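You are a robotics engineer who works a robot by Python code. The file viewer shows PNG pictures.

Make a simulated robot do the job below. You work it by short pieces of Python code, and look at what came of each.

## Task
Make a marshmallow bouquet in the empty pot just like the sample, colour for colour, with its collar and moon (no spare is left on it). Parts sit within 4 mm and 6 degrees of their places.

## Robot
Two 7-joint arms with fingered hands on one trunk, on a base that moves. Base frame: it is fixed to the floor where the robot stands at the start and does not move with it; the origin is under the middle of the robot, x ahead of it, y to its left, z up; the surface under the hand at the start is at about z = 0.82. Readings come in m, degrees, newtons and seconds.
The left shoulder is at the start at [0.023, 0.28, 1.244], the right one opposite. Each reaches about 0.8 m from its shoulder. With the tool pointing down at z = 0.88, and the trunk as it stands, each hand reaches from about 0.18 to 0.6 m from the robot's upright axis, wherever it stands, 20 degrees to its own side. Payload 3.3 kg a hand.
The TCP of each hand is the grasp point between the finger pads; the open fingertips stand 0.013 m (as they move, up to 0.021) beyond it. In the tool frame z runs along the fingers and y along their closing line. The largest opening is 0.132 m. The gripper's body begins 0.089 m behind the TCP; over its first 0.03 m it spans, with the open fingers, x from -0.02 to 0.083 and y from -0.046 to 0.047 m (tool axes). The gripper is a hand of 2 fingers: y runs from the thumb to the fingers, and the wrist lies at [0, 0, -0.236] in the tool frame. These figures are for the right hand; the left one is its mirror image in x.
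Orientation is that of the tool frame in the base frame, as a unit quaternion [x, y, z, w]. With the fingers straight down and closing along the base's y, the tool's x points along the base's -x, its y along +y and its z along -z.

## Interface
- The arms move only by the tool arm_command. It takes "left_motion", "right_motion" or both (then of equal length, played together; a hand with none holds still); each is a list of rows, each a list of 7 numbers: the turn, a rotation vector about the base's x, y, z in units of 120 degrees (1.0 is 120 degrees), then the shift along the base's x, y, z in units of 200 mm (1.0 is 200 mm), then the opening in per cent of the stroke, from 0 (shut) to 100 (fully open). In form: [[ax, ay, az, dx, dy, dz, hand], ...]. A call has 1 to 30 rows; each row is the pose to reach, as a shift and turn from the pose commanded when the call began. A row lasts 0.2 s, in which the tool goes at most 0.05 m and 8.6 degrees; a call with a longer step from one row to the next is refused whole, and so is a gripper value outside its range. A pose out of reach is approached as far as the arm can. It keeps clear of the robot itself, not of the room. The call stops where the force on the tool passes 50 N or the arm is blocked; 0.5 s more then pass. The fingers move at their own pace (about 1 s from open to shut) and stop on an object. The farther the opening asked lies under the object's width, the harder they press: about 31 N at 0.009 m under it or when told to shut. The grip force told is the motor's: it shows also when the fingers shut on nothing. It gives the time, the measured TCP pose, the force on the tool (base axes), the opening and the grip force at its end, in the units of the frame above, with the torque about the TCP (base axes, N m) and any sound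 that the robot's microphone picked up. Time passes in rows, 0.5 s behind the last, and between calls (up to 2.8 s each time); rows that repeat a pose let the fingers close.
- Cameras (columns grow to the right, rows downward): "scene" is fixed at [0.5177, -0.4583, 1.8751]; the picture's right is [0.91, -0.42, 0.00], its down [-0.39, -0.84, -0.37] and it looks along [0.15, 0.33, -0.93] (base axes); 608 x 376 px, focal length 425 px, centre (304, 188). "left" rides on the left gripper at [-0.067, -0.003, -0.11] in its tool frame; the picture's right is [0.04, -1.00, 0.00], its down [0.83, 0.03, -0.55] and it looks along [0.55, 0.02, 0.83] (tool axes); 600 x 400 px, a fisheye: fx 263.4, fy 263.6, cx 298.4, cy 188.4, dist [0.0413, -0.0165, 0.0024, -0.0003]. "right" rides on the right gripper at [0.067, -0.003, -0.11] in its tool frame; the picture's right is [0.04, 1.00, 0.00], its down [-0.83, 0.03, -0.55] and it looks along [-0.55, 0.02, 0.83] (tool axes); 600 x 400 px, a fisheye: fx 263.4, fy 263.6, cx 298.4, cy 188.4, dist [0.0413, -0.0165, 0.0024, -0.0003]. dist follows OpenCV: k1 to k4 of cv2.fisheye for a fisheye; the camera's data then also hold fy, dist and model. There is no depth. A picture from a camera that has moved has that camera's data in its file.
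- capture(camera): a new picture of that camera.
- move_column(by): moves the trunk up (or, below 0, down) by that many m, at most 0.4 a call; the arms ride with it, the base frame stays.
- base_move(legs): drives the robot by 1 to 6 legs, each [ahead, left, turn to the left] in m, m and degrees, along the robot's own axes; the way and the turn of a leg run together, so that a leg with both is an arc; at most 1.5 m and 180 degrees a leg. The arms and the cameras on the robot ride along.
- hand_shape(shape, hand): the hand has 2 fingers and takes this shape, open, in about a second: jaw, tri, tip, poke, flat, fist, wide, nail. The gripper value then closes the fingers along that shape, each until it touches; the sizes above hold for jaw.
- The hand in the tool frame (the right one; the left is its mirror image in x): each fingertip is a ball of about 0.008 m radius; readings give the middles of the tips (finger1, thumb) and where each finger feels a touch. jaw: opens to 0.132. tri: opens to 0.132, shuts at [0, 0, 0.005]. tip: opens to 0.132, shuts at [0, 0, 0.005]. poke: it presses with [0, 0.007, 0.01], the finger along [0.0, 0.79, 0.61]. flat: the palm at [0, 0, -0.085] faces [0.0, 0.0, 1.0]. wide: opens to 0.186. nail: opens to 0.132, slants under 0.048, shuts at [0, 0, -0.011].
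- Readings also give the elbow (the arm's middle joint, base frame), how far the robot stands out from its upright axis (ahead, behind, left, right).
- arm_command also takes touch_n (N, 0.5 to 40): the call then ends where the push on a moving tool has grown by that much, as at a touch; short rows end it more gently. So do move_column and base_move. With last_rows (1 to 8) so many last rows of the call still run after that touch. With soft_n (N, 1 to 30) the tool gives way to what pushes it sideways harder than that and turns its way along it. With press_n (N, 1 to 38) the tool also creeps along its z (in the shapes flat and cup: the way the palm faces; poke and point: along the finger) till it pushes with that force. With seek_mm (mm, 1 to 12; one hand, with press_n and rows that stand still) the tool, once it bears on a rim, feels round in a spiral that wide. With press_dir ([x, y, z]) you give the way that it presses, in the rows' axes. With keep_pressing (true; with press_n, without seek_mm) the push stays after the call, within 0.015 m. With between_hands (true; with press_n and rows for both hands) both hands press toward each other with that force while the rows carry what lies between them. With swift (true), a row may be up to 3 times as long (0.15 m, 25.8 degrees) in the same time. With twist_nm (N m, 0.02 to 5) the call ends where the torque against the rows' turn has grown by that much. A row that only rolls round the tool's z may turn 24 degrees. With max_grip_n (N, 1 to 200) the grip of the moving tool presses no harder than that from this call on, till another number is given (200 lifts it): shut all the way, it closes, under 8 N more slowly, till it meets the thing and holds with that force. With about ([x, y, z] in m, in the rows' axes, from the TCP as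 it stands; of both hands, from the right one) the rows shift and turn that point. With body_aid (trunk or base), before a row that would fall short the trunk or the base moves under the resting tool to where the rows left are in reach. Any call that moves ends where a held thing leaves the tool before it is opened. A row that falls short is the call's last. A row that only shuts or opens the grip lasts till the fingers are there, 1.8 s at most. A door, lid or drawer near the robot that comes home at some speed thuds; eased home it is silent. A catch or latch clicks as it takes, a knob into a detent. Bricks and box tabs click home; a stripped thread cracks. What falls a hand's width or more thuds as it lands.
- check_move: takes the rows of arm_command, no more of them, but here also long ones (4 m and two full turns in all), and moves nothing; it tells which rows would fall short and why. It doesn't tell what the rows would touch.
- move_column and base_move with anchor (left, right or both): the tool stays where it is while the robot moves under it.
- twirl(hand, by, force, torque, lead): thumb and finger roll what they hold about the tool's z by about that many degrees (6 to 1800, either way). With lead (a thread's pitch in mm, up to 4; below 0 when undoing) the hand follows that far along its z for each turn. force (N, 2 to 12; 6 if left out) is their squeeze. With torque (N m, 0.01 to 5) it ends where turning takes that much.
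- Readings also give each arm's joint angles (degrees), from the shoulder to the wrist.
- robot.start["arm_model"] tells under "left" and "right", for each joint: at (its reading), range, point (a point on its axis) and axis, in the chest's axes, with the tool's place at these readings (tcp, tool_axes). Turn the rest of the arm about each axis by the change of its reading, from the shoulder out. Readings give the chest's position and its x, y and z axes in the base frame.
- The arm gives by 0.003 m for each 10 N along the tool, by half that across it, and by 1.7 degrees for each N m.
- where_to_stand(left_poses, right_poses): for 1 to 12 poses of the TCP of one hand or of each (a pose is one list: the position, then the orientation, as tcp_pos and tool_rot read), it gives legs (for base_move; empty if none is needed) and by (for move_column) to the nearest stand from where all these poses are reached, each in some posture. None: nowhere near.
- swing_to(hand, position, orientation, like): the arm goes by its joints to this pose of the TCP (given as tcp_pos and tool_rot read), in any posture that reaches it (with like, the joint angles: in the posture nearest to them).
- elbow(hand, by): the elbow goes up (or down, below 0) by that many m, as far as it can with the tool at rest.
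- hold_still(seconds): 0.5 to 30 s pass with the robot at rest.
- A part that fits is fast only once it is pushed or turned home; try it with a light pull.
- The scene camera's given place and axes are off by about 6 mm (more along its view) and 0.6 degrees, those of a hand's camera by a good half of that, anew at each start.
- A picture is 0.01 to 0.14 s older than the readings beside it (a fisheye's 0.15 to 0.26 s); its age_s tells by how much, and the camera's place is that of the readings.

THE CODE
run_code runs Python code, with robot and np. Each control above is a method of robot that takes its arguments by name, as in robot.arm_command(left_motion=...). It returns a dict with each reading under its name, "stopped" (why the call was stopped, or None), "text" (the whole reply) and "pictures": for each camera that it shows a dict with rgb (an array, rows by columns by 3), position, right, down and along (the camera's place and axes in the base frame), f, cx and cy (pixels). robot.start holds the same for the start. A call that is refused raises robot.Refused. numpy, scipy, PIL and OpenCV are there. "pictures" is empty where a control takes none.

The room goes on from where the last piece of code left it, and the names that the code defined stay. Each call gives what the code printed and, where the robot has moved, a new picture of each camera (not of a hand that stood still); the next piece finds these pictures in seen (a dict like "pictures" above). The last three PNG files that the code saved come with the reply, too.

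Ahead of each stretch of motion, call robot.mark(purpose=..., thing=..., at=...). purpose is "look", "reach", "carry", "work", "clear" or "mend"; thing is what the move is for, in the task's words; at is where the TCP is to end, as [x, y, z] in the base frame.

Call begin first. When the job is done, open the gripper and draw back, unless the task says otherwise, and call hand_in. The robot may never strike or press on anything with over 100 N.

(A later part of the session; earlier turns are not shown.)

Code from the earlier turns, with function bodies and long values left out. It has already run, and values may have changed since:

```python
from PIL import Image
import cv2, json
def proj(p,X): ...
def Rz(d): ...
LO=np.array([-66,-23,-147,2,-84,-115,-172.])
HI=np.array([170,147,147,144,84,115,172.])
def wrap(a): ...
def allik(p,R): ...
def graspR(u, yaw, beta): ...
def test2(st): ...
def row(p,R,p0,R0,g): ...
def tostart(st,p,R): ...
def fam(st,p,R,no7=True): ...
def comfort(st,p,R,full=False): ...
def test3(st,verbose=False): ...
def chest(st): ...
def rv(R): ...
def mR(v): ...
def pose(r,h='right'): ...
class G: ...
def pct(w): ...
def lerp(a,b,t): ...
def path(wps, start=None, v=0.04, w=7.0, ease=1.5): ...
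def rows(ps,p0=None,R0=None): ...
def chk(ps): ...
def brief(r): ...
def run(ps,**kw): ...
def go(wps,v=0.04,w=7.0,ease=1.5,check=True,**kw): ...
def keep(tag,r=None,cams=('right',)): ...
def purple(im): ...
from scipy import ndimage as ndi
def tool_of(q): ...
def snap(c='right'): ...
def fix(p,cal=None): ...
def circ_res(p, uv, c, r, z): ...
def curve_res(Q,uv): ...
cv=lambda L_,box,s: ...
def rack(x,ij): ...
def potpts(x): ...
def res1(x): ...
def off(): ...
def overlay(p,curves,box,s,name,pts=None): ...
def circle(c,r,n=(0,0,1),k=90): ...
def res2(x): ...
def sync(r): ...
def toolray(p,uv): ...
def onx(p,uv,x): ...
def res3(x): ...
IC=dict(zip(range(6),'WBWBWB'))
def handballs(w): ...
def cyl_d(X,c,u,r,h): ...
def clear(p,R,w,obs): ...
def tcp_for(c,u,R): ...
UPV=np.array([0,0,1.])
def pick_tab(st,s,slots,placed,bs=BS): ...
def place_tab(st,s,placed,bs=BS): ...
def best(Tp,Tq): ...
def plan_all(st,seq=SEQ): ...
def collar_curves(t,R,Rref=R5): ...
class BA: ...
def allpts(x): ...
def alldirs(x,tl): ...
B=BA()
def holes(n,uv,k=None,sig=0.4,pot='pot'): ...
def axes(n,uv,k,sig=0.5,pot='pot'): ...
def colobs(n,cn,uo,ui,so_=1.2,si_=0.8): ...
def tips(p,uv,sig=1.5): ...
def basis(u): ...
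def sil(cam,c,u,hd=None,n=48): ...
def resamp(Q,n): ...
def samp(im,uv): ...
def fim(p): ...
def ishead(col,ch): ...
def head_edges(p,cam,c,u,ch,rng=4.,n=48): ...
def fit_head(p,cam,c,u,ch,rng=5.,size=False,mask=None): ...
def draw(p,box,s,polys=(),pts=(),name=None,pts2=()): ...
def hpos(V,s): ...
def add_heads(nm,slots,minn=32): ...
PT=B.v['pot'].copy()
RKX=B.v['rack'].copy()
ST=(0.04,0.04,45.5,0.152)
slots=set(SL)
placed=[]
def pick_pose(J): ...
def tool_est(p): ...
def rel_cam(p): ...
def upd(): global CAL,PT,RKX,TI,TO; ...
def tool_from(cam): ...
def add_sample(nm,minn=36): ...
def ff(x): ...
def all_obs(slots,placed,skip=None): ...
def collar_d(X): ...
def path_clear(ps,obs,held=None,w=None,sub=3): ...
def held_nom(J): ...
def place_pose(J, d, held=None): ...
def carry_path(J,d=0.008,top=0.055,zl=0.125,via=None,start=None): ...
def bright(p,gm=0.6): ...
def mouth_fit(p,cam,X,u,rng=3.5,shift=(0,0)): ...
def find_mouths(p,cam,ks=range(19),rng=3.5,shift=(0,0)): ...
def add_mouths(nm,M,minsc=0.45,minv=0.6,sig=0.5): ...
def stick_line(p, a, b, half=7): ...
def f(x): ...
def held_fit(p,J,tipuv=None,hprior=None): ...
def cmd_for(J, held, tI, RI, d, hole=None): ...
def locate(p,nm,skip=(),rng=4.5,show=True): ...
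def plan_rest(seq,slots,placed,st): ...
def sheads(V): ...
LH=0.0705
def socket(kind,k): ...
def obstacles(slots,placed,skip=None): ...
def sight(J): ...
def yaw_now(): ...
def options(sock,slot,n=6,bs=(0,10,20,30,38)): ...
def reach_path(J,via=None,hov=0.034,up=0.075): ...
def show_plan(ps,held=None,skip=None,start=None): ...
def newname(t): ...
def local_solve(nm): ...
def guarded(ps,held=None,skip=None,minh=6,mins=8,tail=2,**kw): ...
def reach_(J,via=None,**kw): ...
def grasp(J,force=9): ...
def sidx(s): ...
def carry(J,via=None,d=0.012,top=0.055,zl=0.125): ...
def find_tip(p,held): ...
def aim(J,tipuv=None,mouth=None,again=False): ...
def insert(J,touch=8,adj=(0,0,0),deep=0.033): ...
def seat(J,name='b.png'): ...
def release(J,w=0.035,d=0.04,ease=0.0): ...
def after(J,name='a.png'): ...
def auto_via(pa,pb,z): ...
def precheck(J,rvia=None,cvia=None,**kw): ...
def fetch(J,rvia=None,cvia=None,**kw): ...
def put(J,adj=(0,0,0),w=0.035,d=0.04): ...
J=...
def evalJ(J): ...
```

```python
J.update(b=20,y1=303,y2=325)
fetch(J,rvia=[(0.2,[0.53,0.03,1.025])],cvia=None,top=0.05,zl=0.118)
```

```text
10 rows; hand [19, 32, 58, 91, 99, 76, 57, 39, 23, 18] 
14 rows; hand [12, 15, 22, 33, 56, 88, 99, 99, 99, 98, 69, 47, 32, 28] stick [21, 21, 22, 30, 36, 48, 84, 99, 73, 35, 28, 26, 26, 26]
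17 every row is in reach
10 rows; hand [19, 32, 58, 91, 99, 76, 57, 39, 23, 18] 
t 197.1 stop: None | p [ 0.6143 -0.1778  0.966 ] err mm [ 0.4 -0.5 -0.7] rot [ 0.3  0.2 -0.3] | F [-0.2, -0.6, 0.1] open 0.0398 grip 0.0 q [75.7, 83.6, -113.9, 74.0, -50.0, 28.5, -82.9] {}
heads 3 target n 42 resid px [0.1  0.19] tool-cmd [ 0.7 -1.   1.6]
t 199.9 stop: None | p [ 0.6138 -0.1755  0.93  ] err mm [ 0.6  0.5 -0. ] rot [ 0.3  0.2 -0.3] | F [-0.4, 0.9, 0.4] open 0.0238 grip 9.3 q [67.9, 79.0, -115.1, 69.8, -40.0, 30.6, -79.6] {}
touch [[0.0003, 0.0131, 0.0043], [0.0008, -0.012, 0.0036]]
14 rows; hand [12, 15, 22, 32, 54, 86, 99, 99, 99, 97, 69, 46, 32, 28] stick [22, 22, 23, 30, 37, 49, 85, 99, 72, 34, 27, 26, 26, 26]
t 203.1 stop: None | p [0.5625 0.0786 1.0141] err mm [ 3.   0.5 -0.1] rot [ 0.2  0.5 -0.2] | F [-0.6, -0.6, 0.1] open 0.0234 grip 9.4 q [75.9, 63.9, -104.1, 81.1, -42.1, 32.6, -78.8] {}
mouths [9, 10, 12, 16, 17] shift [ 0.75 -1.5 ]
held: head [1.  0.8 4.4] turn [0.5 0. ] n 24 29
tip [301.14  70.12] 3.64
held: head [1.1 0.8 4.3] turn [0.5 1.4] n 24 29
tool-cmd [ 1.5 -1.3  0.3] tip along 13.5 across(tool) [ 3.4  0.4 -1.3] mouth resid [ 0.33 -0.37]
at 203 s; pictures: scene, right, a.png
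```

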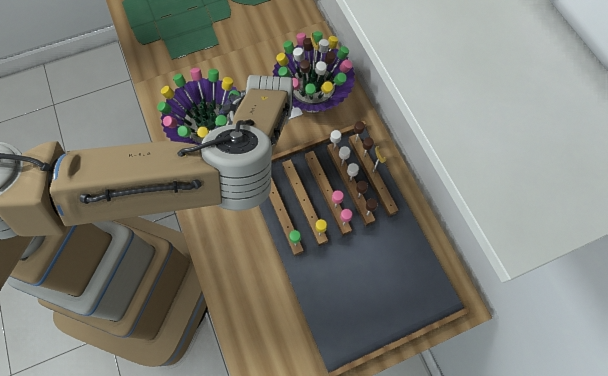

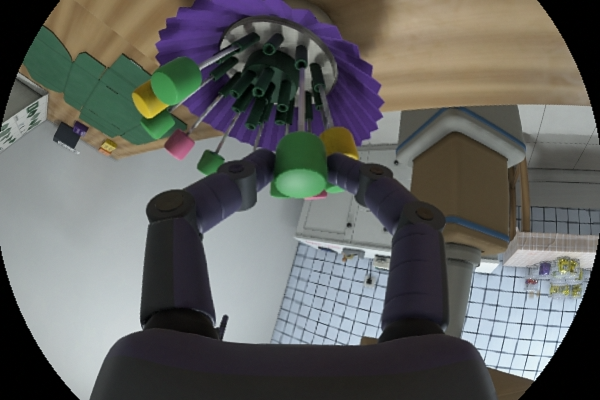

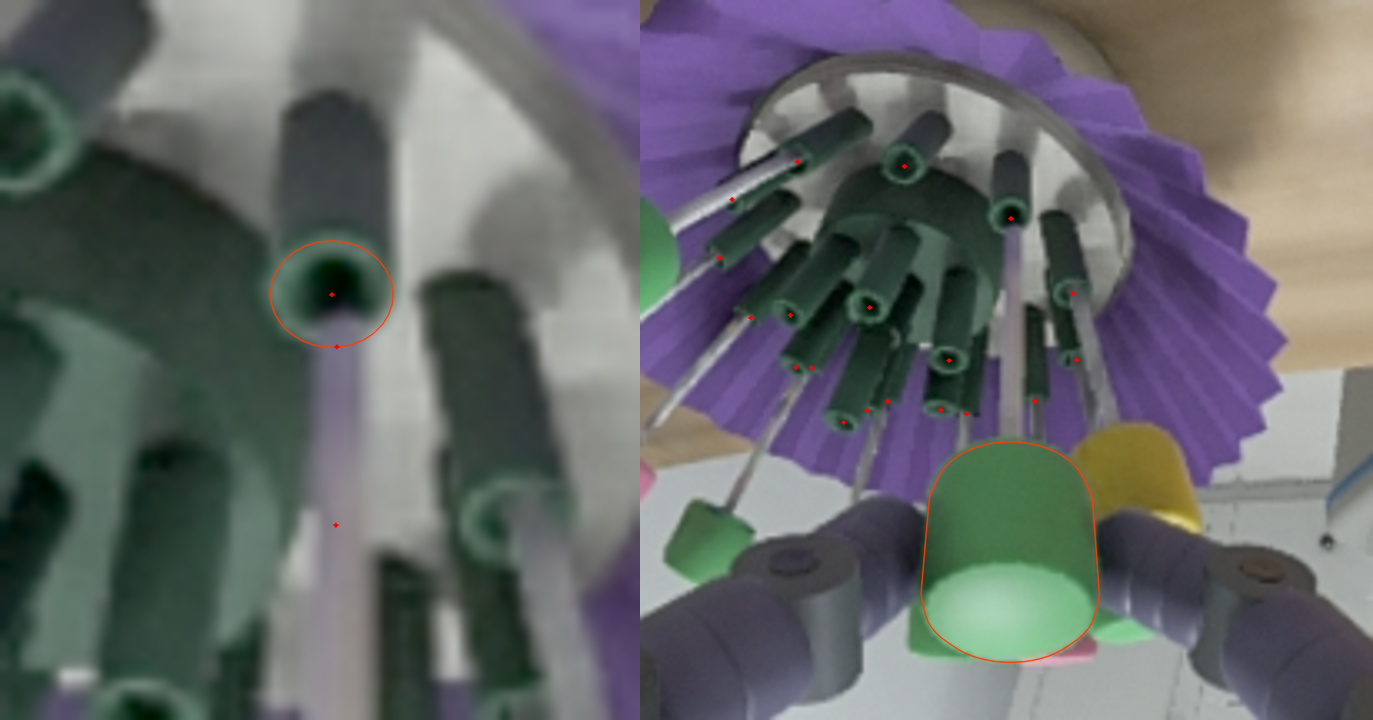

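```python
if put(J,adj=(0.0003,0,0)): J=options(('o',10),(2,1),6)
```

```text
t 205.9 stop: stopped in row 10 (right hand): the force on the tool changed by as much as was asked; the commanded pose now lies on the row's line, as far along as the tool got | p [0.556  0.095  0.9771] err mm [0. 0. 0.] rot [0. 0. 0.] | F [0.7, -0.5, 0.1] open 0.0239 grip 9.2 q [70.3, 58.0, -104.0, 74.6, -37.6, 33.3, -79.3] {}
depth 27.3 F along 0.3 [[-0.0001, 0.0139, 0.0042], [0.0016, -0.0124, 0.0042]]
mouths [10, 17] shift [0.875 1.5  ]
head over mouth 70.6 across [0.1 0.6 0.2] slip [0.1 0.1 0.1]
t 207.9 stop: None | p [0.5607 0.0817 1.0146] err mm [0.6 1.1 0.4] rot [-0.  -0.1 -0. ] | F [0.5, 0.5, -0.6] open 0.0354 grip 0.1 q [75.4, 63.5, -103.3, 80.6, -42.6, 33.1, -79.2] {}
rests: outward 3.6 tangent 1.6 20
('o', 10) (2, 1) [103.8, 10.0, 250.0, 250.0, 21.0, 36.0, 12.3, 14.9, 13.1]
('o', 10) (2, 1) [103.2, 10.0, 250.0, 260.0, 21.0, 36.0, 12.3, 9.3, 16.8]
('o', 10) (2, 1) [103.2, 10.0, 250.0, 240.0, 21.0, 36.0, 12.3, 20.2, 8.2]
('o', 10) (2, 1) [102.7, 10.0, 240.0, 240.0, 20.0, 36.0, 17.5, 20.2, 8.2]
('o', 10) (2, 1) [102.1, 10.0, 240.0, 250.0, 20.0, 36.0, 17.5, 14.9, 13.1]
('o', 10) (2, 1) [101.5, 10.0, 240.0, 260.0, 20.0, 36.0, 17.5, 9.3, 16.8]
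at 208 s; pictures: scene, right, b.png, a.png
```

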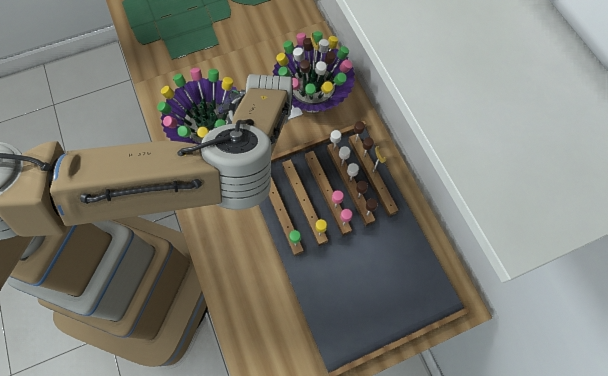

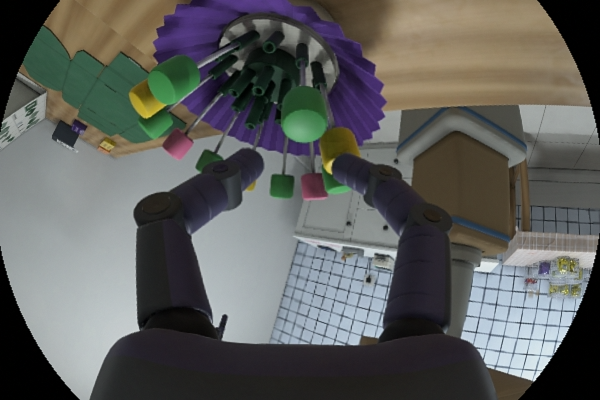

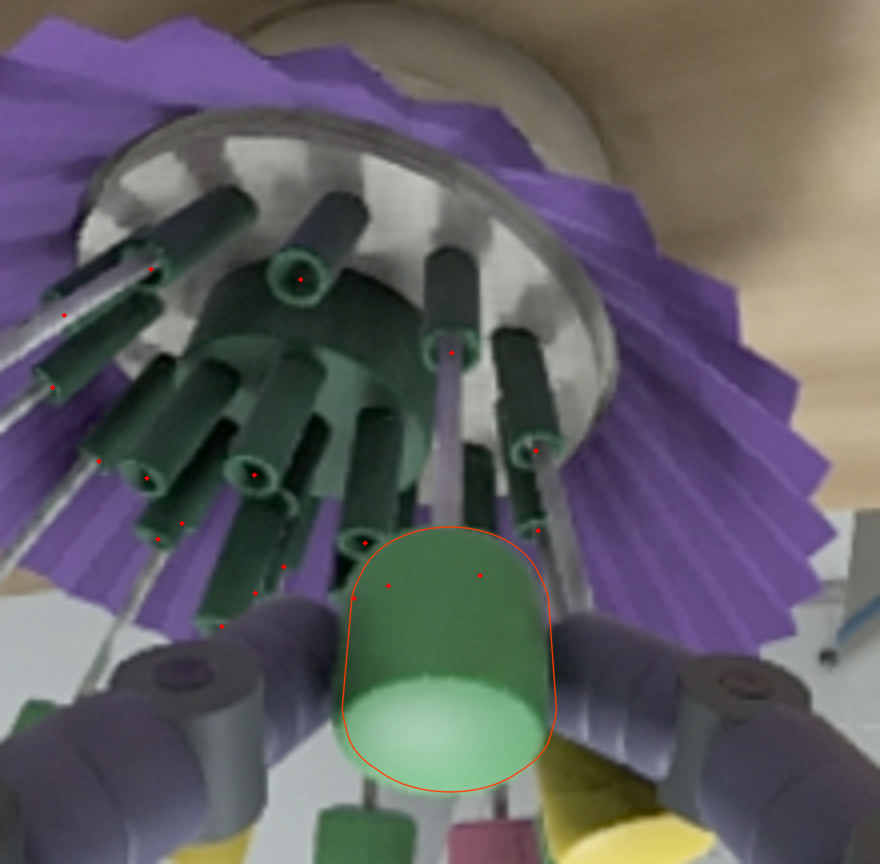

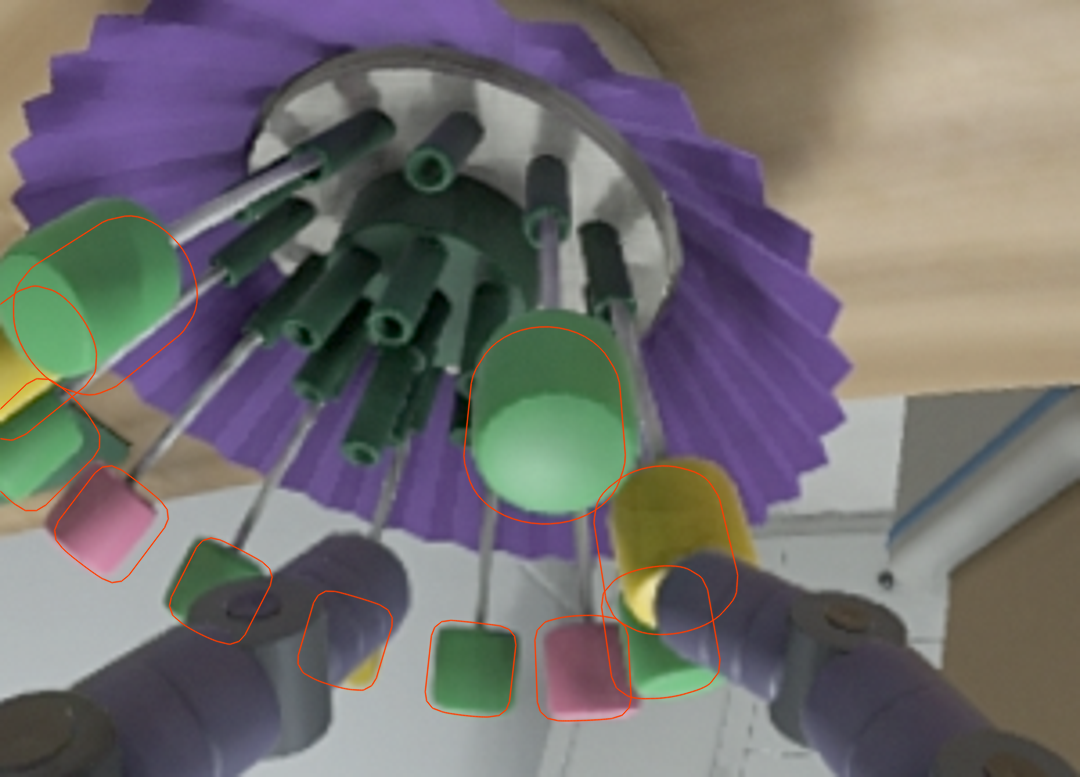

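```python
J.update(b=10,y1=250,y2=250)
fetch(J,rvia=[(0.15,[0.585,0.035,1.03])],cvia=None,top=0.065,zl=0.125)
```

```text
14 rows; hand [21, 31, 51, 75, 97, 99, 99, 99, 84, 66, 56, 40, 23, 18] 
16 rows; hand [17, 20, 27, 37, 60, 90, 99, 99, 99, 99, 99, 83, 66, 49, 35, 31] stick [20, 20, 22, 31, 35, 43, 74, 98, 99, 94, 57, 34, 26, 26, 26, 26]
20 every row is in reach
14 rows; hand [21, 31, 51, 75, 97, 99, 99, 99, 84, 66, 56, 40, 23, 18] 
t 211.6 stop: None | p [ 0.7433 -0.1801  0.9675] err mm [-1.4 -0.2  0.7] rot [ 0.4 -0.2 -0.3] | F [-0.2, -0.6, 0.6] open 0.0387 grip 0.1 q [69.3, 68.3, -100.0, 43.7, -55.2, 22.2, -42.0] {}
heads 5 target n 45 resid px [-0.07 -0.01] tool-cmd [-0.3 -0.6  1.7]
t 214.5 stop: None | p [ 0.744  -0.1799  0.9304] err mm [-0.9 -0.8  0.3] rot [ 0.3 -0.2 -0.3] | F [0.1, 0.7, -0.6] open 0.0229 grip 9.0 q [63.2, 61.7, -104.6, 34.3, -46.8, 29.3, -39.1] {}
touch [[0.0002, 0.0138, 0.0045], [0.0012, -0.0123, 0.0045]]
16 rows; hand [15, 18, 25, 35, 57, 87, 99, 99, 99, 99, 99, 83, 66, 49, 35, 31] stick [21, 21, 22, 30, 36, 44, 73, 97, 99, 93, 56, 34, 26, 26, 26, 26]
t 218.5 stop: None | p [0.6022 0.1032 1.0158] err mm [-0.3 -1.6  1. ] rot [-0.1 -0.  -0.4] | F [-0.4, 0.1, -0.3] open 0.0216 grip 9.2 q [73.7, 57.8, -90.1, 77.9, -56.6, 15.6, -1.5] {}
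mouths [10, 12, 15, 16, 17, 18] shift [ 0.625 -0.5  ]
held: head [0.6 0.8 4.2] turn [ 1.7 -0.1] n 37 23
tip [297.39  90.19] 2.41
held: head [0.6 0.8 4.2] turn [1.8 1. ] n 37 23
tool-cmd [-1.3 -2.1  2.2] tip along 15.1 across(tool) [ 3.4 -0.7 -0.6] mouth resid [-0.17 -0.33]
at 219 s; pictures: scene, right, a.png
```

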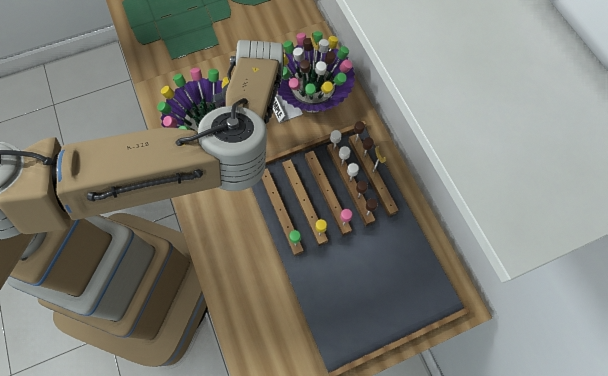

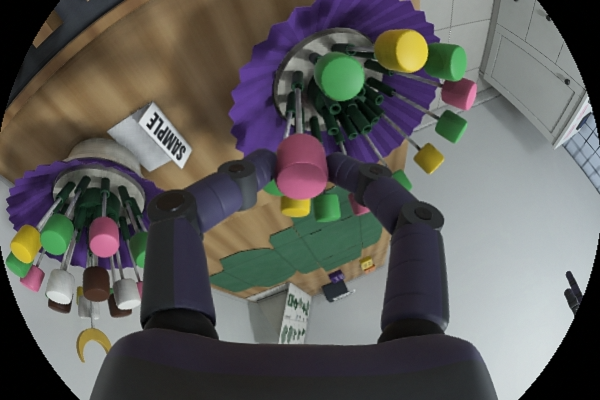

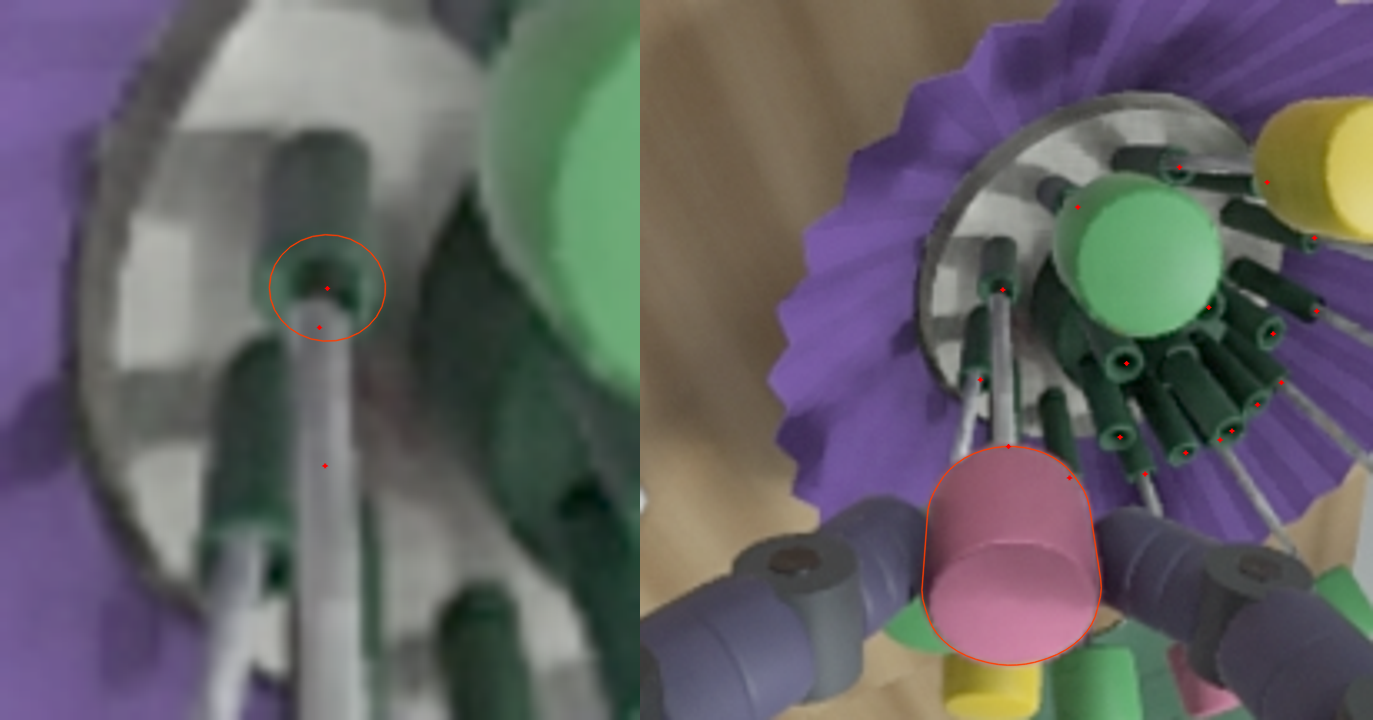

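```python
put(J,adj=(0,-0.0009,0))
def moon_views(c,minr=0.1):
    o=[]
    for nm,p in B.pics.items():
        if p['cam']!='right': continue
        cam=B.cam(nm); uv=proj(cam,c)[0]; d=np.linalg.norm(c-cam['position'])
        if 10<uv[0]<590 and 15<uv[1]<340 and d<0.45:
            x,y=uv.round().astype(int); s=int(0.035/d*263); pat=p['rgb'][max(0,y-s):y+s,max(0,x-s):x+s].astype(float)
            n=ishead(pat,'Y').sum()+((pat[...,0]>1.9*pat[...,2])&(pat[...,1]>1.6*pat[...,2])).sum()
            if n>40: o.append((nm,uv,d,n,np.degrees(np.arctan2(*(cam['position']-c)[1::-1]))%360))
    return o
def sheet(vs,c,name,curves=None,k=5,n=15):
    T=[]
    for nm,uv,d,n_,az in vs[:n]:
        s=int(0.042/d*263); x,y=uv.round().astype(int); box=(x-s,y-s,x+s,y+s); cam=B.cam(nm)
        im=draw(B.pics[nm],box,260/(2*s),[proj(cam,C) for C in (curves or [])]); im=cv2.resize(im,(260,260)); cv2.putText(im,'%s az%d d%.2f'%(nm,az,d),(3,14),0,0.45,(255,0,0),1); T.append(im)
    while len(T)%k: T.append(np.zeros_like(T[0]))
    Image.fromarray(np.concatenate([np.concatenate(T[i:i+k],1) for i in range(0,len(T),k)])).save(name)
cS=np.r_[B.v['samp'][:2],1.062]; cR=rack(RKX,[(4,2)])[0]+[0,0,0.035]
VS=moon_views(cS); VR=moon_views(cR); print(len(VS),len(VR))
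sheet(sorted(VS,key=lambda v:-v[3]*v[2]**1),cS,'a.png',n=20); sheet(sorted(VR,key=lambda v:-v[3]),cR,'b.png')
```

```text
t 221.3 stop: stopped in row 10 (right hand): the force on the tool changed by as much as was asked; the commanded pose now lies on the row's line, as far along as the tool got | p [0.5949 0.1167 0.9773] err mm [0. 0. 0.] rot [0. 0. 0.] | F [-0.4, -0.7, 0.8] open 0.0216 grip 8.6 q [68.2, 53.5, -90.4, 71.5, -51.2, 17.3, -3.8] {}
depth 26.1 F along 0.8 [[-0.001, 0.0139, 0.0054], [0.0018, -0.0119, 0.0045]]
mouths [] shift [0. 0.]
head over mouth 72.9 across [ 1.8  1.8 -0. ] slip [-0.2  0.3 -0.2]
t 223.4 stop: None | p [0.6054 0.1059 1.0156] err mm [-0.2 -0.3  1.2] rot [0. 0. 0.] | F [-1.3, -0.2, 1.0] open 0.0358 grip 0.1 q [72.8, 56.9, -89.3, 74.3, -56.5, 18.5, -3.7] {}
rests: outward 4.9 tangent 0.2 42
11 8
at 223 s; pictures: scene, right, a.png, b.png
```

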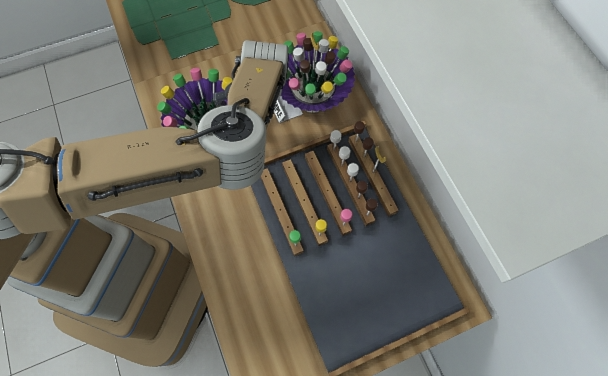

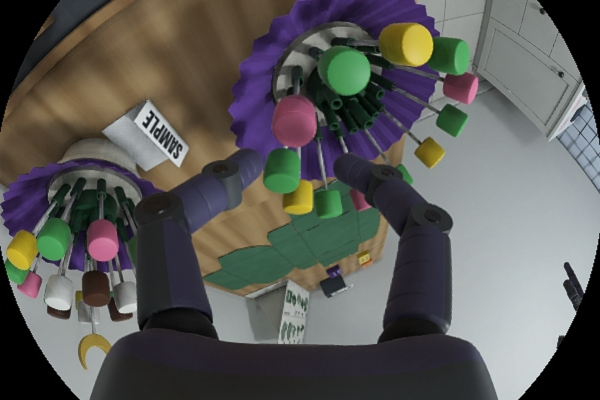

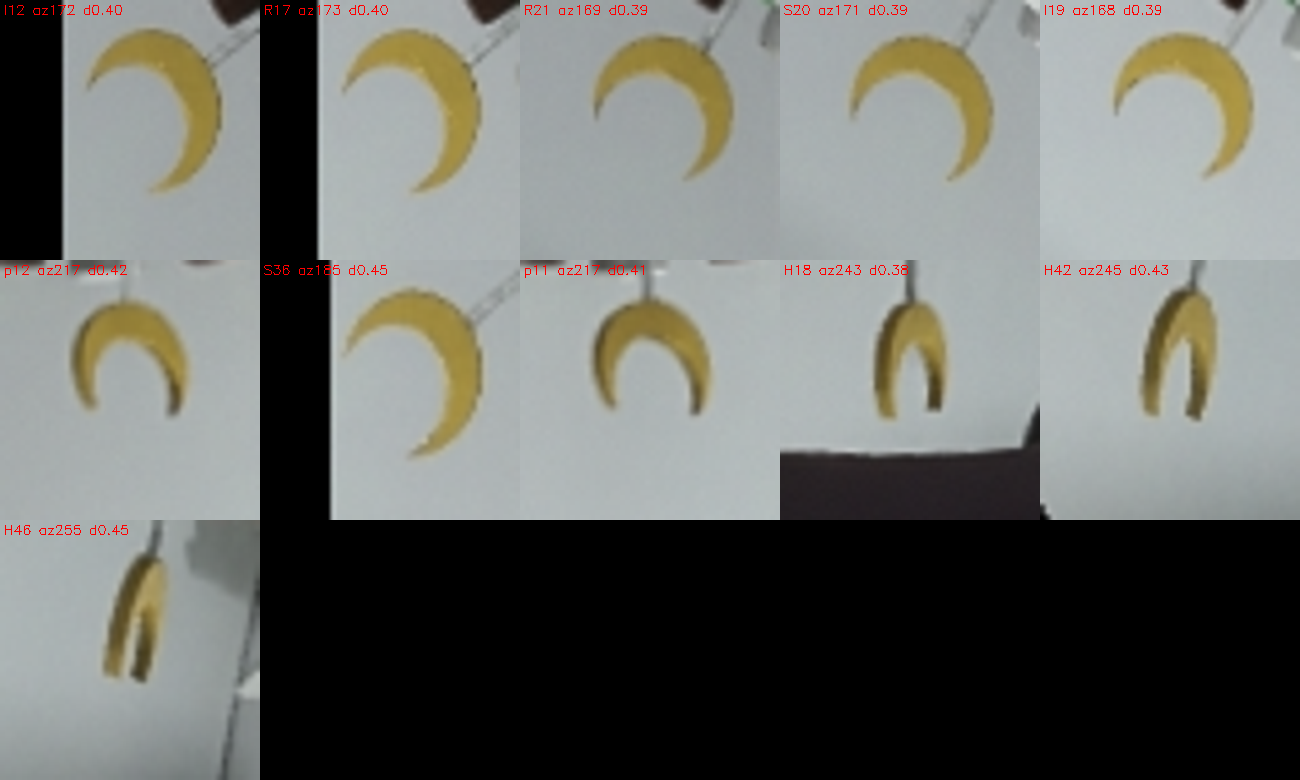

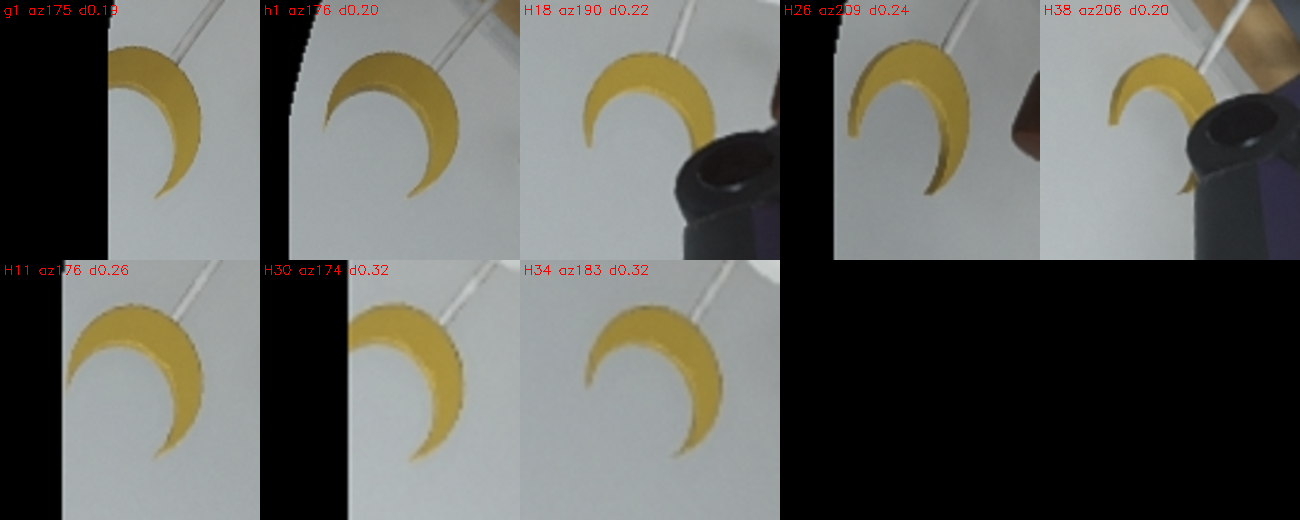

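```python
def moon_outline(g,n=40):
    R_,r_,d_,th=g; zt=(R_*R_-r_*r_+d_*d_)/(2*d_); yt=np.sqrt(max(R_*R_-zt*zt,1e-8))
    a0=np.arctan2(zt,yt); a=np.linspace(a0,-np.pi-a0,n); b0=np.arctan2(zt-d_,yt); b=np.linspace(-np.pi-b0,b0,n)
    return np.r_[np.c_[R_*np.cos(a),R_*np.sin(a)],np.c_[r_*np.cos(b),d_+r_*np.sin(b)]]
def moon_pts(c,Rm,g,off):
    o=moon_outline(g); return c+np.c_[np.full(len(o),off),o]@Rm.T
def moon_render(cam,c,Rm,g,box,ss=6):
    im=np.zeros(((box[3]-box[1])*ss,(box[2]-box[0])*ss),np.uint8); T=lambda X:np.round(((proj(cam,X)+0.5-box[:2])*ss-0.5)*16).astype(np.int32)
    A=T(moon_pts(c,Rm,g,-g[3]/2)); Bq=T(moon_pts(c,Rm,g,g[3]/2))
    for Q in (A,Bq): cv2.fillPoly(im,[Q],255,cv2.LINE_8,4)
    for i in range(len(A)-1): cv2.fillConvexPoly(im,np.array([A[i],A[i+1],Bq[i+1],Bq[i]]),255,cv2.LINE_8,4)
    return cv2.resize(im.astype(np.float32)/255,(box[2]-box[0],box[3]-box[1]),interpolation=cv2.INTER_AREA)
def moon_obs(p,cam,c):
    uv=proj(cam,c)[0]; d=np.linalg.norm(c-cam['position']); s=int(0.036/d*263); x,y=uv.round().astype(int); box=np.array([max(0,x-s),max(0,y-s),min(600,x+s),min(400,y+s)])
    pat=p['rgb'][box[1]:box[3],box[0]:box[2]].astype(float); bg=np.median(pat[...,2]); m=np.clip((bg-pat[...,2])/(bg-55),0,1); ye=(pat[...,0]-pat[...,2])/(pat[...,0]+pat[...,2]+1)
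    near=ndi.binary_dilation(ye>0.3,iterations=2); w=(near|(m<0.25))*1.0; return box,m*near,w
MV={'S':[v[0] for v in VS],'R':['h1','H26','H11','H30','H34']}; MO={(k,nm):moon_obs(B.pics[nm],B.cam(nm),{'S':cS,'R':cR}[k]) for k in MV for nm in MV[k]}; MC={nm:B.cam(nm) for k,nm in MO}
keys=list(MO)
def fm(x):
    g=x[:4]*1e-3; o=[]
    for i,(k,nm) in enumerate(keys):
        y=x[4:8] if k=='S' else x[8:12]; box,m,w=MO[k,nm]; cam=dict(MC[nm]); cam['cx']=cam['cx']+x[12+2*i]; cam['cy']=cam['cy']+x[13+2*i]
        o.append((ndi.gaussian_filter(moon_render(cam,y[:3]*1e-3,Rz(y[3]),g,box)-m,0.8)*w).ravel())
    return np.r_[np.concatenate(o),x[12:]*0.25]
def gn(f,x,st,it=8):
    for k in range(it):
        r0=f(x); Jm=np.array([(f(x+st[i]*np.eye(len(x))[i])-f(x-st[i]*np.eye(len(x))[i]))/(2*st[i]) for i in range(len(x))]).T
        x=x-np.linalg.solve(Jm.T@Jm+1e-3*np.eye(len(x)),Jm.T@r0)
    return x,np.std(f(x))
x0=np.r_[23,18,8,5,cS*1e3+[0,0,-1],-2,cR*1e3-[0,0,4],-1.5,np.zeros(2*len(keys))]
xm,sd_=gn(fm,x0,np.r_[0.3,0.3,0.3,0.5,0.5,0.5,0.5,1,0.5,0.5,0.5,1,np.full(2*len(keys),0.3)],7); print(xm[:4],xm[4:8],xm[8:12],sd_); print(B.v['samp'],RKX,PT,rack(RKX,[(4,2)]))
MG=xm[:4]*1e-3; mS=xm[4:7]*1e-3; mRk=xm[8:11]*1e-3
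sheet(VS,cS,'a.png',[moon_pts(mS,Rz(xm[7]),MG,o) for o in (-MG[3]/2,MG[3]/2)]); sheet(VR,cR,'b.png',[moon_pts(mRk,Rz(xm[11]),MG,o) for o in (-MG[3]/2,MG[3]/2)])
```

```text
[20.2519 16.8084  7.5135  4.5156] [ 841.7736  163.5042 1054.8505   -1.6223] [ 876.2614 -134.1735  960.93     -1.4173] 0.05488068177099329
[ 0.8431  0.1644 88.3525  0.0707] [ 0.6116 -0.226   0.9269  0.0657  0.0499 -1.3273] [ 0.5321  0.1737 15.7779  0.0559  0.9088  0.0261  0.9313  0.9515] [[ 0.8768 -0.1324  0.9269]]
at 223 s; pictures: a.png, b.png
```

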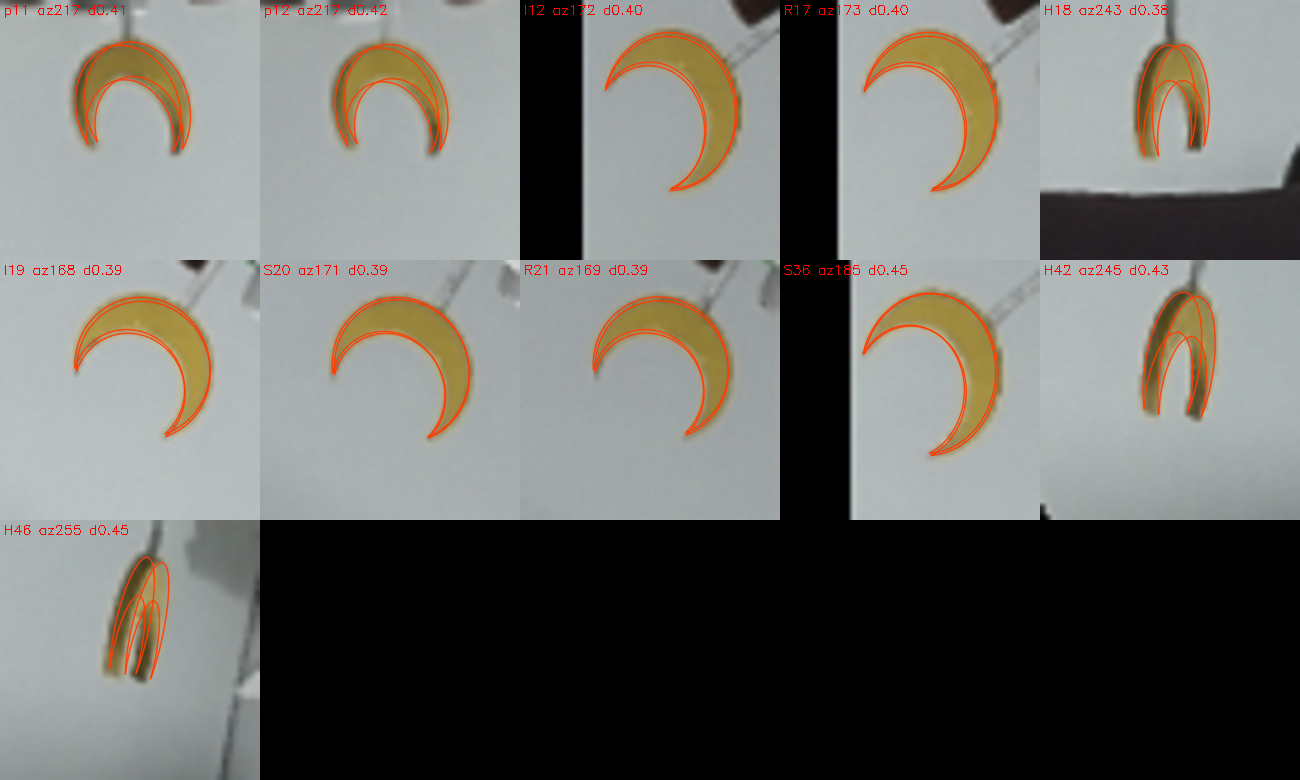

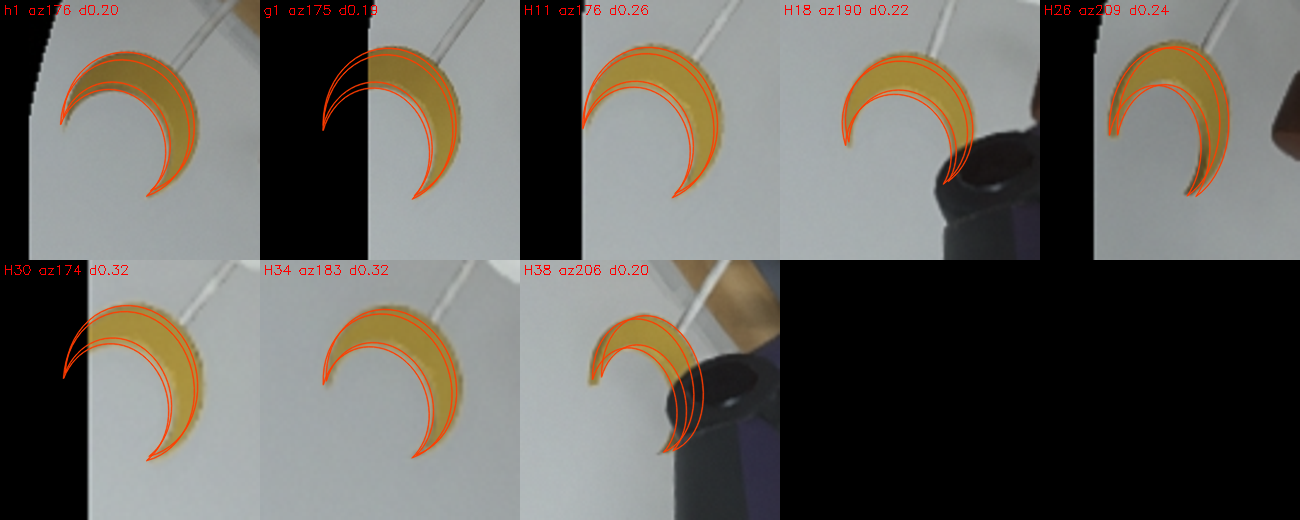

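```python
YW=np.arange(130,341,10); BSI=(10,20,30,38,45)
def tabs(st):
    PTb={}
    for slot,gone in (((4,4),[]),((4,4),[(3,4),(3,3)]),((4,3),[(3,4),(3,3)]),((3,4),[]),((3,3),[(3,4)]),((3,2),[(3,4),(3,3)]),((3,1),[(3,4),(3,3),(3,2)]),((3,0),[(3,4),(3,3),(3,2),(3,1)]),((3,0),[]),((3,1),[(3,0)])):
        T=pick_tab(st,slot,slots-set(gone),[],BSI); PTb[slot,len(gone)]=T
        print(slot,gone,{b:[(int(k[1]),round(v[0]),round(v[1]*1e3)) for k,v in T.items() if k[0]==b and v[0]>=10 and v[1]>0.005][:6] for b in BSI if any(k[0]==b and v[0]>=10 and v[1]>0.005 for k,v in T.items())})
    return PTb
for dz in (0.152,0.06):
    print('dz',dz); st=(0.04,0.04,45.5,dz); tabs(st)
    for b in (40,45,50):
        R=graspR(UPV,178.6,b); R2=graspR(UPV,165.8,b); print('moon',b,comfort(st,np.r_[mRk[:2],0.931],R,True),comfort(st,np.r_[mRk[:2],1.04],R,True),comfort(st,np.r_[PT[:2],1.025],R2,True),comfort(st,np.r_[PT[:2],1.135],R2,True))
```

```text
dz 0.152
(4, 4) [] {}
(4, 4) [(3, 4), (3, 3)] {}
(4, 3) [(3, 4), (3, 3)] {}
(3, 4) [] {30: [(150, 17, 8), (230, 19, 6)], 38: [(150, 22, 8)], 45: [(150, 22, 8)]}
(3, 3) [(3, 4)] {20: [(150, 10, 7)], 30: [(140, 17, 12), (150, 27, 8), (230, 19, 6)], 38: [(140, 20, 12), (150, 32, 8)], 45: [(140, 19, 12), (150, 33, 8)]}
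(3, 2) [(3, 4), (3, 3)] {20: [(150, 12, 7)], 30: [(130, 13, 17), (140, 25, 12), (150, 26, 8), (230, 16, 6)], 38: [(130, 15, 17), (140, 29, 12), (150, 37, 8)], 45: [(130, 12, 17), (140, 29, 12), (150, 39, 8)]}
(3, 1) [(3, 4), (3, 3), (3, 2)] {20: [(150, 13, 7)], 30: [(130, 20, 17), (140, 24, 12), (150, 27, 8)], 38: [(130, 23, 17), (140, 31, 12), (150, 28, 8)], 45: [(130, 22, 17), (140, 34, 12), (150, 41, 8)]}
(3, 0) [(3, 4), (3, 3), (3, 2), (3, 1)] {20: [(150, 14, 27), (160, 19, 33), (170, 21, 40), (180, 20, 45), (190, 20, 38), (200, 17, 32)], 30: [(130, 18, 9), (140, 25, 15), (150, 22, 21), (160, 22, 28), (170, 22, 34), (180, 15, 33)], 38: [(130, 26, 5), (140, 26, 10), (150, 22, 16), (160, 24, 24), (170, 11, 16)], 45: [(140, 37, 6), (150, 34, 12), (160, 15, 14)]}
(3, 0) [] {20: [(210, 11, 9)], 30: [(210, 12, 9), (220, 10, 13)]}
(3, 1) [(3, 0)] {20: [(210, 17, 9)], 30: [(210, 23, 9), (220, 21, 13)]}
moon 40 (np.float64(15.903138388099727), array([  66,   51, -129,   38,  -14,   -5,   60])) (np.float64(39.24258004882674), array([ 25,  55,  -1,  61, -40, -47, -12])) (np.float64(7.5), array([  97,   -9, -139,   86,  -76,   -8,  155])) (np.float64(9.0), array([ 118,   -8, -137,  100,  -75,    5,  156]))
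moon 45 (np.float64(20.85375653430461), array([  63,   54, -122,   43,  -10,  -14,   55])) (np.float64(36.81644275572022), array([ 19,  58,  -7,  67, -33, -44,  -6])) (np.float64(4.5), array([  95,  -13, -142,   83,  -80,   -8,  158])) (np.float64(7.493949666198773), array([ 117,  -13, -140,   99,  -76,    5,  160]))
moon 50 (np.float64(23.57097927966133), array([ 19,  40,  -5,  46,  -3, -28, -36])) (np.float64(37.481559356635046), array([ 13,  58,  -7,  72, -22, -44,  -9])) (np.float64(1.5), array([  92,  -18, -145,   79,  -82,   -8,  160])) (np.float64(4.59862422993649), array([ 116,  -18, -142,   97,  -78,    6,  163]))
dz 0.06
(4, 4) [] {45: [(150, 13, 8)]}
(4, 4) [(3, 4), (3, 3)] {45: [(150, 13, 8)]}
(4, 3) [(3, 4), (3, 3)] {}
(3, 4) [] {20: [(150, 14, 7), (230, 22, 9), (240, 15, 16)], 30: [(140, 11, 12), (150, 15, 8), (230, 25, 6), (240, 27, 12), (250, 18, 16)], 38: [(140, 10, 12), (150, 14, 8), (240, 22, 9), (250, 22, 15)], 45: [(150, 12, 8), (240, 24, 6), (250, 22, 13)]}
(3, 3) [(3, 4)] {20: [(140, 12, 12), (150, 15, 7), (230, 24, 9), (240, 17, 13)], 30: [(140, 12, 12), (150, 15, 8), (230, 19, 6), (240, 22, 12), (250, 17, 9)], 38: [(140, 10, 12), (150, 14, 8), (240, 19, 9), (250, 20, 11)], 45: [(150, 12, 8), (240, 21, 6), (250, 17, 7)]}
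(3, 2) [(3, 4), (3, 3)] {20: [(130, 10, 17), (140, 12, 12), (150, 15, 7), (230, 22, 9), (240, 15, 16)], 30: [(130, 10, 17), (140, 12, 12), (150, 15, 8), (230, 16, 6), (240, 20, 12), (250, 13, 14)], 38: [(140, 11, 12), (150, 14, 8), (240, 16, 9), (250, 12, 16)], 45: [(150, 12, 8)]}
(3, 1) [(3, 4), (3, 3), (3, 2)] {20: [(130, 10, 17), (140, 12, 12), (150, 14, 7), (230, 18, 9)], 30: [(130, 10, 17), (140, 12, 12), (150, 15, 8), (230, 14, 6), (240, 18, 12)], 38: [(140, 12, 12), (150, 15, 8), (240, 14, 9)], 45: [(140, 10, 12), (150, 14, 8), (240, 14, 6)]}
(3, 0) [(3, 4), (3, 3), (3, 2), (3, 1)] {20: [(130, 12, 14), (140, 13, 20), (150, 14, 27), (160, 15, 33), (170, 16, 40), (180, 15, 45)], 30: [(130, 11, 9), (140, 13, 15), (150, 15, 21), (160, 13, 28), (170, 12, 34), (220, 12, 13)], 38: [(130, 10, 5), (140, 12, 10), (150, 16, 16), (160, 13, 24)], 45: [(140, 12, 6), (150, 15, 12)]}
(3, 0) [] {20: [(130, 12, 8), (210, 16, 9), (220, 18, 13)], 30: [(220, 12, 13), (230, 13, 8)]}
(3, 1) [(3, 0)] {20: [(130, 10, 8), (210, 18, 9), (220, 20, 13), (230, 18, 18)], 30: [(220, 14, 13), (230, 14, 18), (240, 18, 23)], 38: [(240, 14, 23)], 45: [(240, 14, 23)]}
moon 40 (np.float64(36.91192799084757), array([ 25,  55,  -6,  59, -38, -44, -11])) (np.float64(23.798383067389622), array([ 51,  71, -36,  67, -60, -37,  19])) (np.float64(9.0), array([ 115,   -8, -138,   98,  -75,    3,  157])) (np.float64(10.5), array([ 134,   -7, -136,  103,  -74,   18,  150]))
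moon 45 (np.float64(40.70386668173398), array([ 18,  54,  -4,  65, -29, -44, -13])) (np.float64(24.259063132468285), array([ 34,  71, -20,  74, -54, -43,  16])) (np.float64(6.572628050619045), array([ 114,  -13, -140,   97,  -76,    4,  160])) (np.float64(9.0), array([ 134,  -11, -137,  103,  -75,   16,  153]))
moon 50 (np.float64(42.278699759121565), array([ 12,  53,  -3,  69, -18, -44, -18])) (np.float64(23.472796947476027), array([ 23,  72, -14,  80, -45, -45,  15])) (np.float64(4.5), array([ 112,  -18, -142,   95,  -80,    3,  163])) (np.float64(7.137442665941391), array([ 133,  -16, -139,  103,  -76,   16,  156]))
at 223 s; pictures: none, as the robot has not moved
```

```python
def comfort2(st,p,R,full=False):
    c,Rb=chest(st); Q,E=allik(Rb.T@(p-c),Rb.T@R)
    if len(Q): Q=Q[(Q[:,2]<20)&(Q[:,5]>-85)&(Q[:,4]<25)&(Q[:,1]<90)]
    if not len(Q): return (-99,None) if full else -99
    m=np.minimum(Q-LO,HI-Q); m[:,3]=np.minimum(m[:,3],Q[:,3]-22); m=np.minimum(m.min(1),97-Q[:,1]); i=m.argmax()
    return (round(m[i]),Q[i].round().astype(int).tolist()) if full else m[i]
pm_=np.r_[mRk[:2],0.951]; pm2=np.r_[PT[:2],1.045]
for st in [(0.095,y,88,dz) for y in (-0.15,-0.22,-0.28) for dz in (0.03,0.1)]+[(0.08,-0.18,80,0.03),(0.08,-0.25,80,0.03)]:
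    o=[max((min(comfort2(st,pm_+[0,0,z],graspR(UPV,268.6,b)) for z in (0,0.12)),b) for b in (-10,0,10,20)),max((min(comfort2(st,pm2+[0,0,z],graspR(UPV,255.8,b)) for z in (0,0.11)),b) for b in (0,10,20))]
    r_=[max((min(comfort2(st,rack(RKX,[s])[0]+[0,0,z],graspR(UPV,y,b)) for z in (0.005,0.12)),b,y) for b in (10,20) for y in (150,220,240)) for s in ((4,4),(4,3),(3,4),(3,2),(3,1),(3,0))]
    print(st,'moon',np.round(o).astype(int).tolist(),'rack',np.round(r_).astype(int).tolist(),comfort2(st,pm_,graspR(UPV,268.6,0),True))
```

```text
(0.095, -0.15, 88, 0.03) moon [[-99, 20], [3, 10]] rack [[-99, 20, 240], [-99, 20, 240], [-99, 20, 240], [-99, 20, 240], [-99, 20, 240], [-99, 20, 240]] (-99, None)
(0.095, -0.15, 88, 0.1) moon [[-28, -10], [6, 10]] rack [[-99, 20, 240], [-99, 20, 240], [-99, 20, 240], [-99, 20, 240], [-99, 20, 240], [-99, 20, 240]] (9, [-48, 86, 4, 31, -60, 35, -52])
(0.095, -0.22, 88, 0.03) moon [[-99, 20], [9, 20]] rack [[-9, 10, 240], [-99, 20, 240], [-99, 20, 240], [-99, 20, 240], [-99, 20, 240], [-99, 20, 240]] (-2, [102, 82, -140, 20, -76, 37, -58])
(0.095, -0.22, 88, 0.1) moon [[-27, -10], [12, 20]] rack [[8, 10, 240], [0, 10, 150], [-17, 20, 150], [-99, 20, 240], [-99, 20, 240], [-99, 20, 240]] (12, [77, 84, -130, 34, -53, 41, -36])
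(0.095, -0.28, 88, 0.03) moon [[-99, 20], [12, 20]] rack [[2, 20, 240], [-3, 10, 240], [-9, 10, 150], [-99, 20, 240], [-99, 20, 240], [-99, 20, 240]] (-3, [95, 72, -150, 19, -66, 52, -42])
(0.095, -0.28, 88, 0.1) moon [[-11, 10], [16, 20]] rack [[10, 20, 240], [9, 10, 240], [6, 10, 150], [-99, 20, 240], [-99, 20, 240], [-99, 20, 240]] (4, [78, 74, -141, 26, -45, 50, -24])
(0.08, -0.18, 80, 0.03) moon [[-99, 20], [13, 20]] rack [[2, 20, 240], [-4, 10, 240], [-13, 10, 150], [-99, 20, 240], [-99, 20, 240], [-99, 20, 240]] (-5, [92, 70, -152, 17, -63, 57, -47])
(0.08, -0.25, 80, 0.03) moon [[-27, 20], [15, 20]] rack [[12, 20, 240], [5, 20, 240], [4, 10, 240], [-27, 20, 150], [-99, 20, 240], [-99, 20, 240]] (-15, [91, 62, -162, 17, -48, 65, -26])
at 223 s; pictures: none, as the robot has not moved
```

```python
import itertools
def inner_tabs(st):
    T={}
    for k in range(6):
        t,u=socket('i',k); c=t+LH*u
        for b in BSI:
            for y in YW:
                R=graspR(u,y,b); p=tcp_for(c,u,R); cf=min(comfort(st,p,R),comfort(st,p+0.075*u,R))
                if cf<6: continue
                cl={}
                for j in range(6):
                    if j!=k: ob=obstacles([],['moon',('i',j)]); cl[j]=min(clear(p+d*u,R,0.035,ob) for d in (0,0.01))
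                T[k,b,int(y)]=(cf,clear(p,R,0.035,obstacles([],['moon']+placed)),cl)
    return T
def search(st):
    T=inner_tabs(st); PK={}
    PK['W0']=pick_tab(st,(3,4),slots,[],BSI); PK['W1']=pick_tab(st,(3,3),slots-{(3,4)},[],BSI); PK['W2']=pick_tab(st,(3,2),slots-{(3,4),(3,3)},[],BSI)
    PK['F']=pick_tab(st,(4,4),slots,[],BSI); PK['B0']=pick_tab(st,(3,0),slots,[],BSI); PK['B1']=pick_tab(st,(3,1),slots-{(3,0)},[],BSI)
    pb={n:{b:max([(min(v[0],20)+1500*min(v[1],0.008),int(k[1]),round(v[0]),round(v[1]*1e3)) for k,v in P_.items() if k[0]==b] or [(-999,0,0,0)]) for b in BSI} for n,P_ in PK.items()}
    cache={}
    def step(k,done,n):
        key=(k,done,n)
        if key not in cache:
            o=[(-999,)]
            for (kk,b,y),(cf,c0,cl) in T.items():
                if kk==k:
                    c_=min([c0]+[cl[j] for j in done]); o.append((pb[n][b][0]+min(cf,20)+3000*min(c_,0.008)-0.2*b-0.02*abs(y-pb[n][b][1]),k,n,b,pb[n][b][1:],y,round(cf),round(c_*1e3)))
            cache[key]=max(o)
        return cache[key]
    res=[]
    for od in itertools.permutations(range(6)):
        for fi in range(3):
            w=0;bi=0;nb=0;L_=[]
            for i,k in enumerate(od):
                if IC[k]=='W': n='W%d'%w; w+=1
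                else:
                    if bi==fi: n='F'
                    else: n='B%d'%nb; nb+=1
                    bi+=1
                L_.append(step(k,frozenset(od[:i]),n))
            res.append((min(x[0] for x in L_)*3+sum(x[0] for x in L_),L_))
    res.sort(key=lambda x:-x[0]); print(st,round(res[0][0]))
    for x in res[0][1]: print('  ',round(x[0]),x[1:])
    return res
for dz in (0.06,0.08): RES=search((0.04,0.04,45.5,dz))
```

```text
(0.04, 0.04, 45.5, 0.06) 599
   61 (1, 'F', 38, (160, 22, 4), 220, 20, 16)
   71 (0, 'W0', 20, (230, 22, 9), 270, 24, 10)
   72 (2, 'W1', 20, (230, 24, 9), 240, 21, 9)
   68 (3, 'B0', 20, (220, 18, 13), 300, 21, 9)
   71 (4, 'W2', 20, (230, 22, 9), 290, 22, 15)
   72 (5, 'B1', 20, (220, 20, 13), 210, 22, 10)
(0.04, 0.04, 45.5, 0.08) 596
   60 (1, 'F', 45, (160, 23, 4), 230, 24, 19)
   71 (0, 'W0', 20, (230, 20, 9), 270, 26, 10)
   72 (2, 'W1', 20, (230, 21, 9), 240, 21, 9)
   69 (3, 'B0', 20, (220, 18, 13), 300, 21, 9)
   71 (4, 'W2', 20, (230, 21, 9), 290, 22, 15)
   72 (5, 'B1', 20, (220, 20, 13), 210, 24, 10)
at 223 s; pictures: none, as the robot has not moved
```

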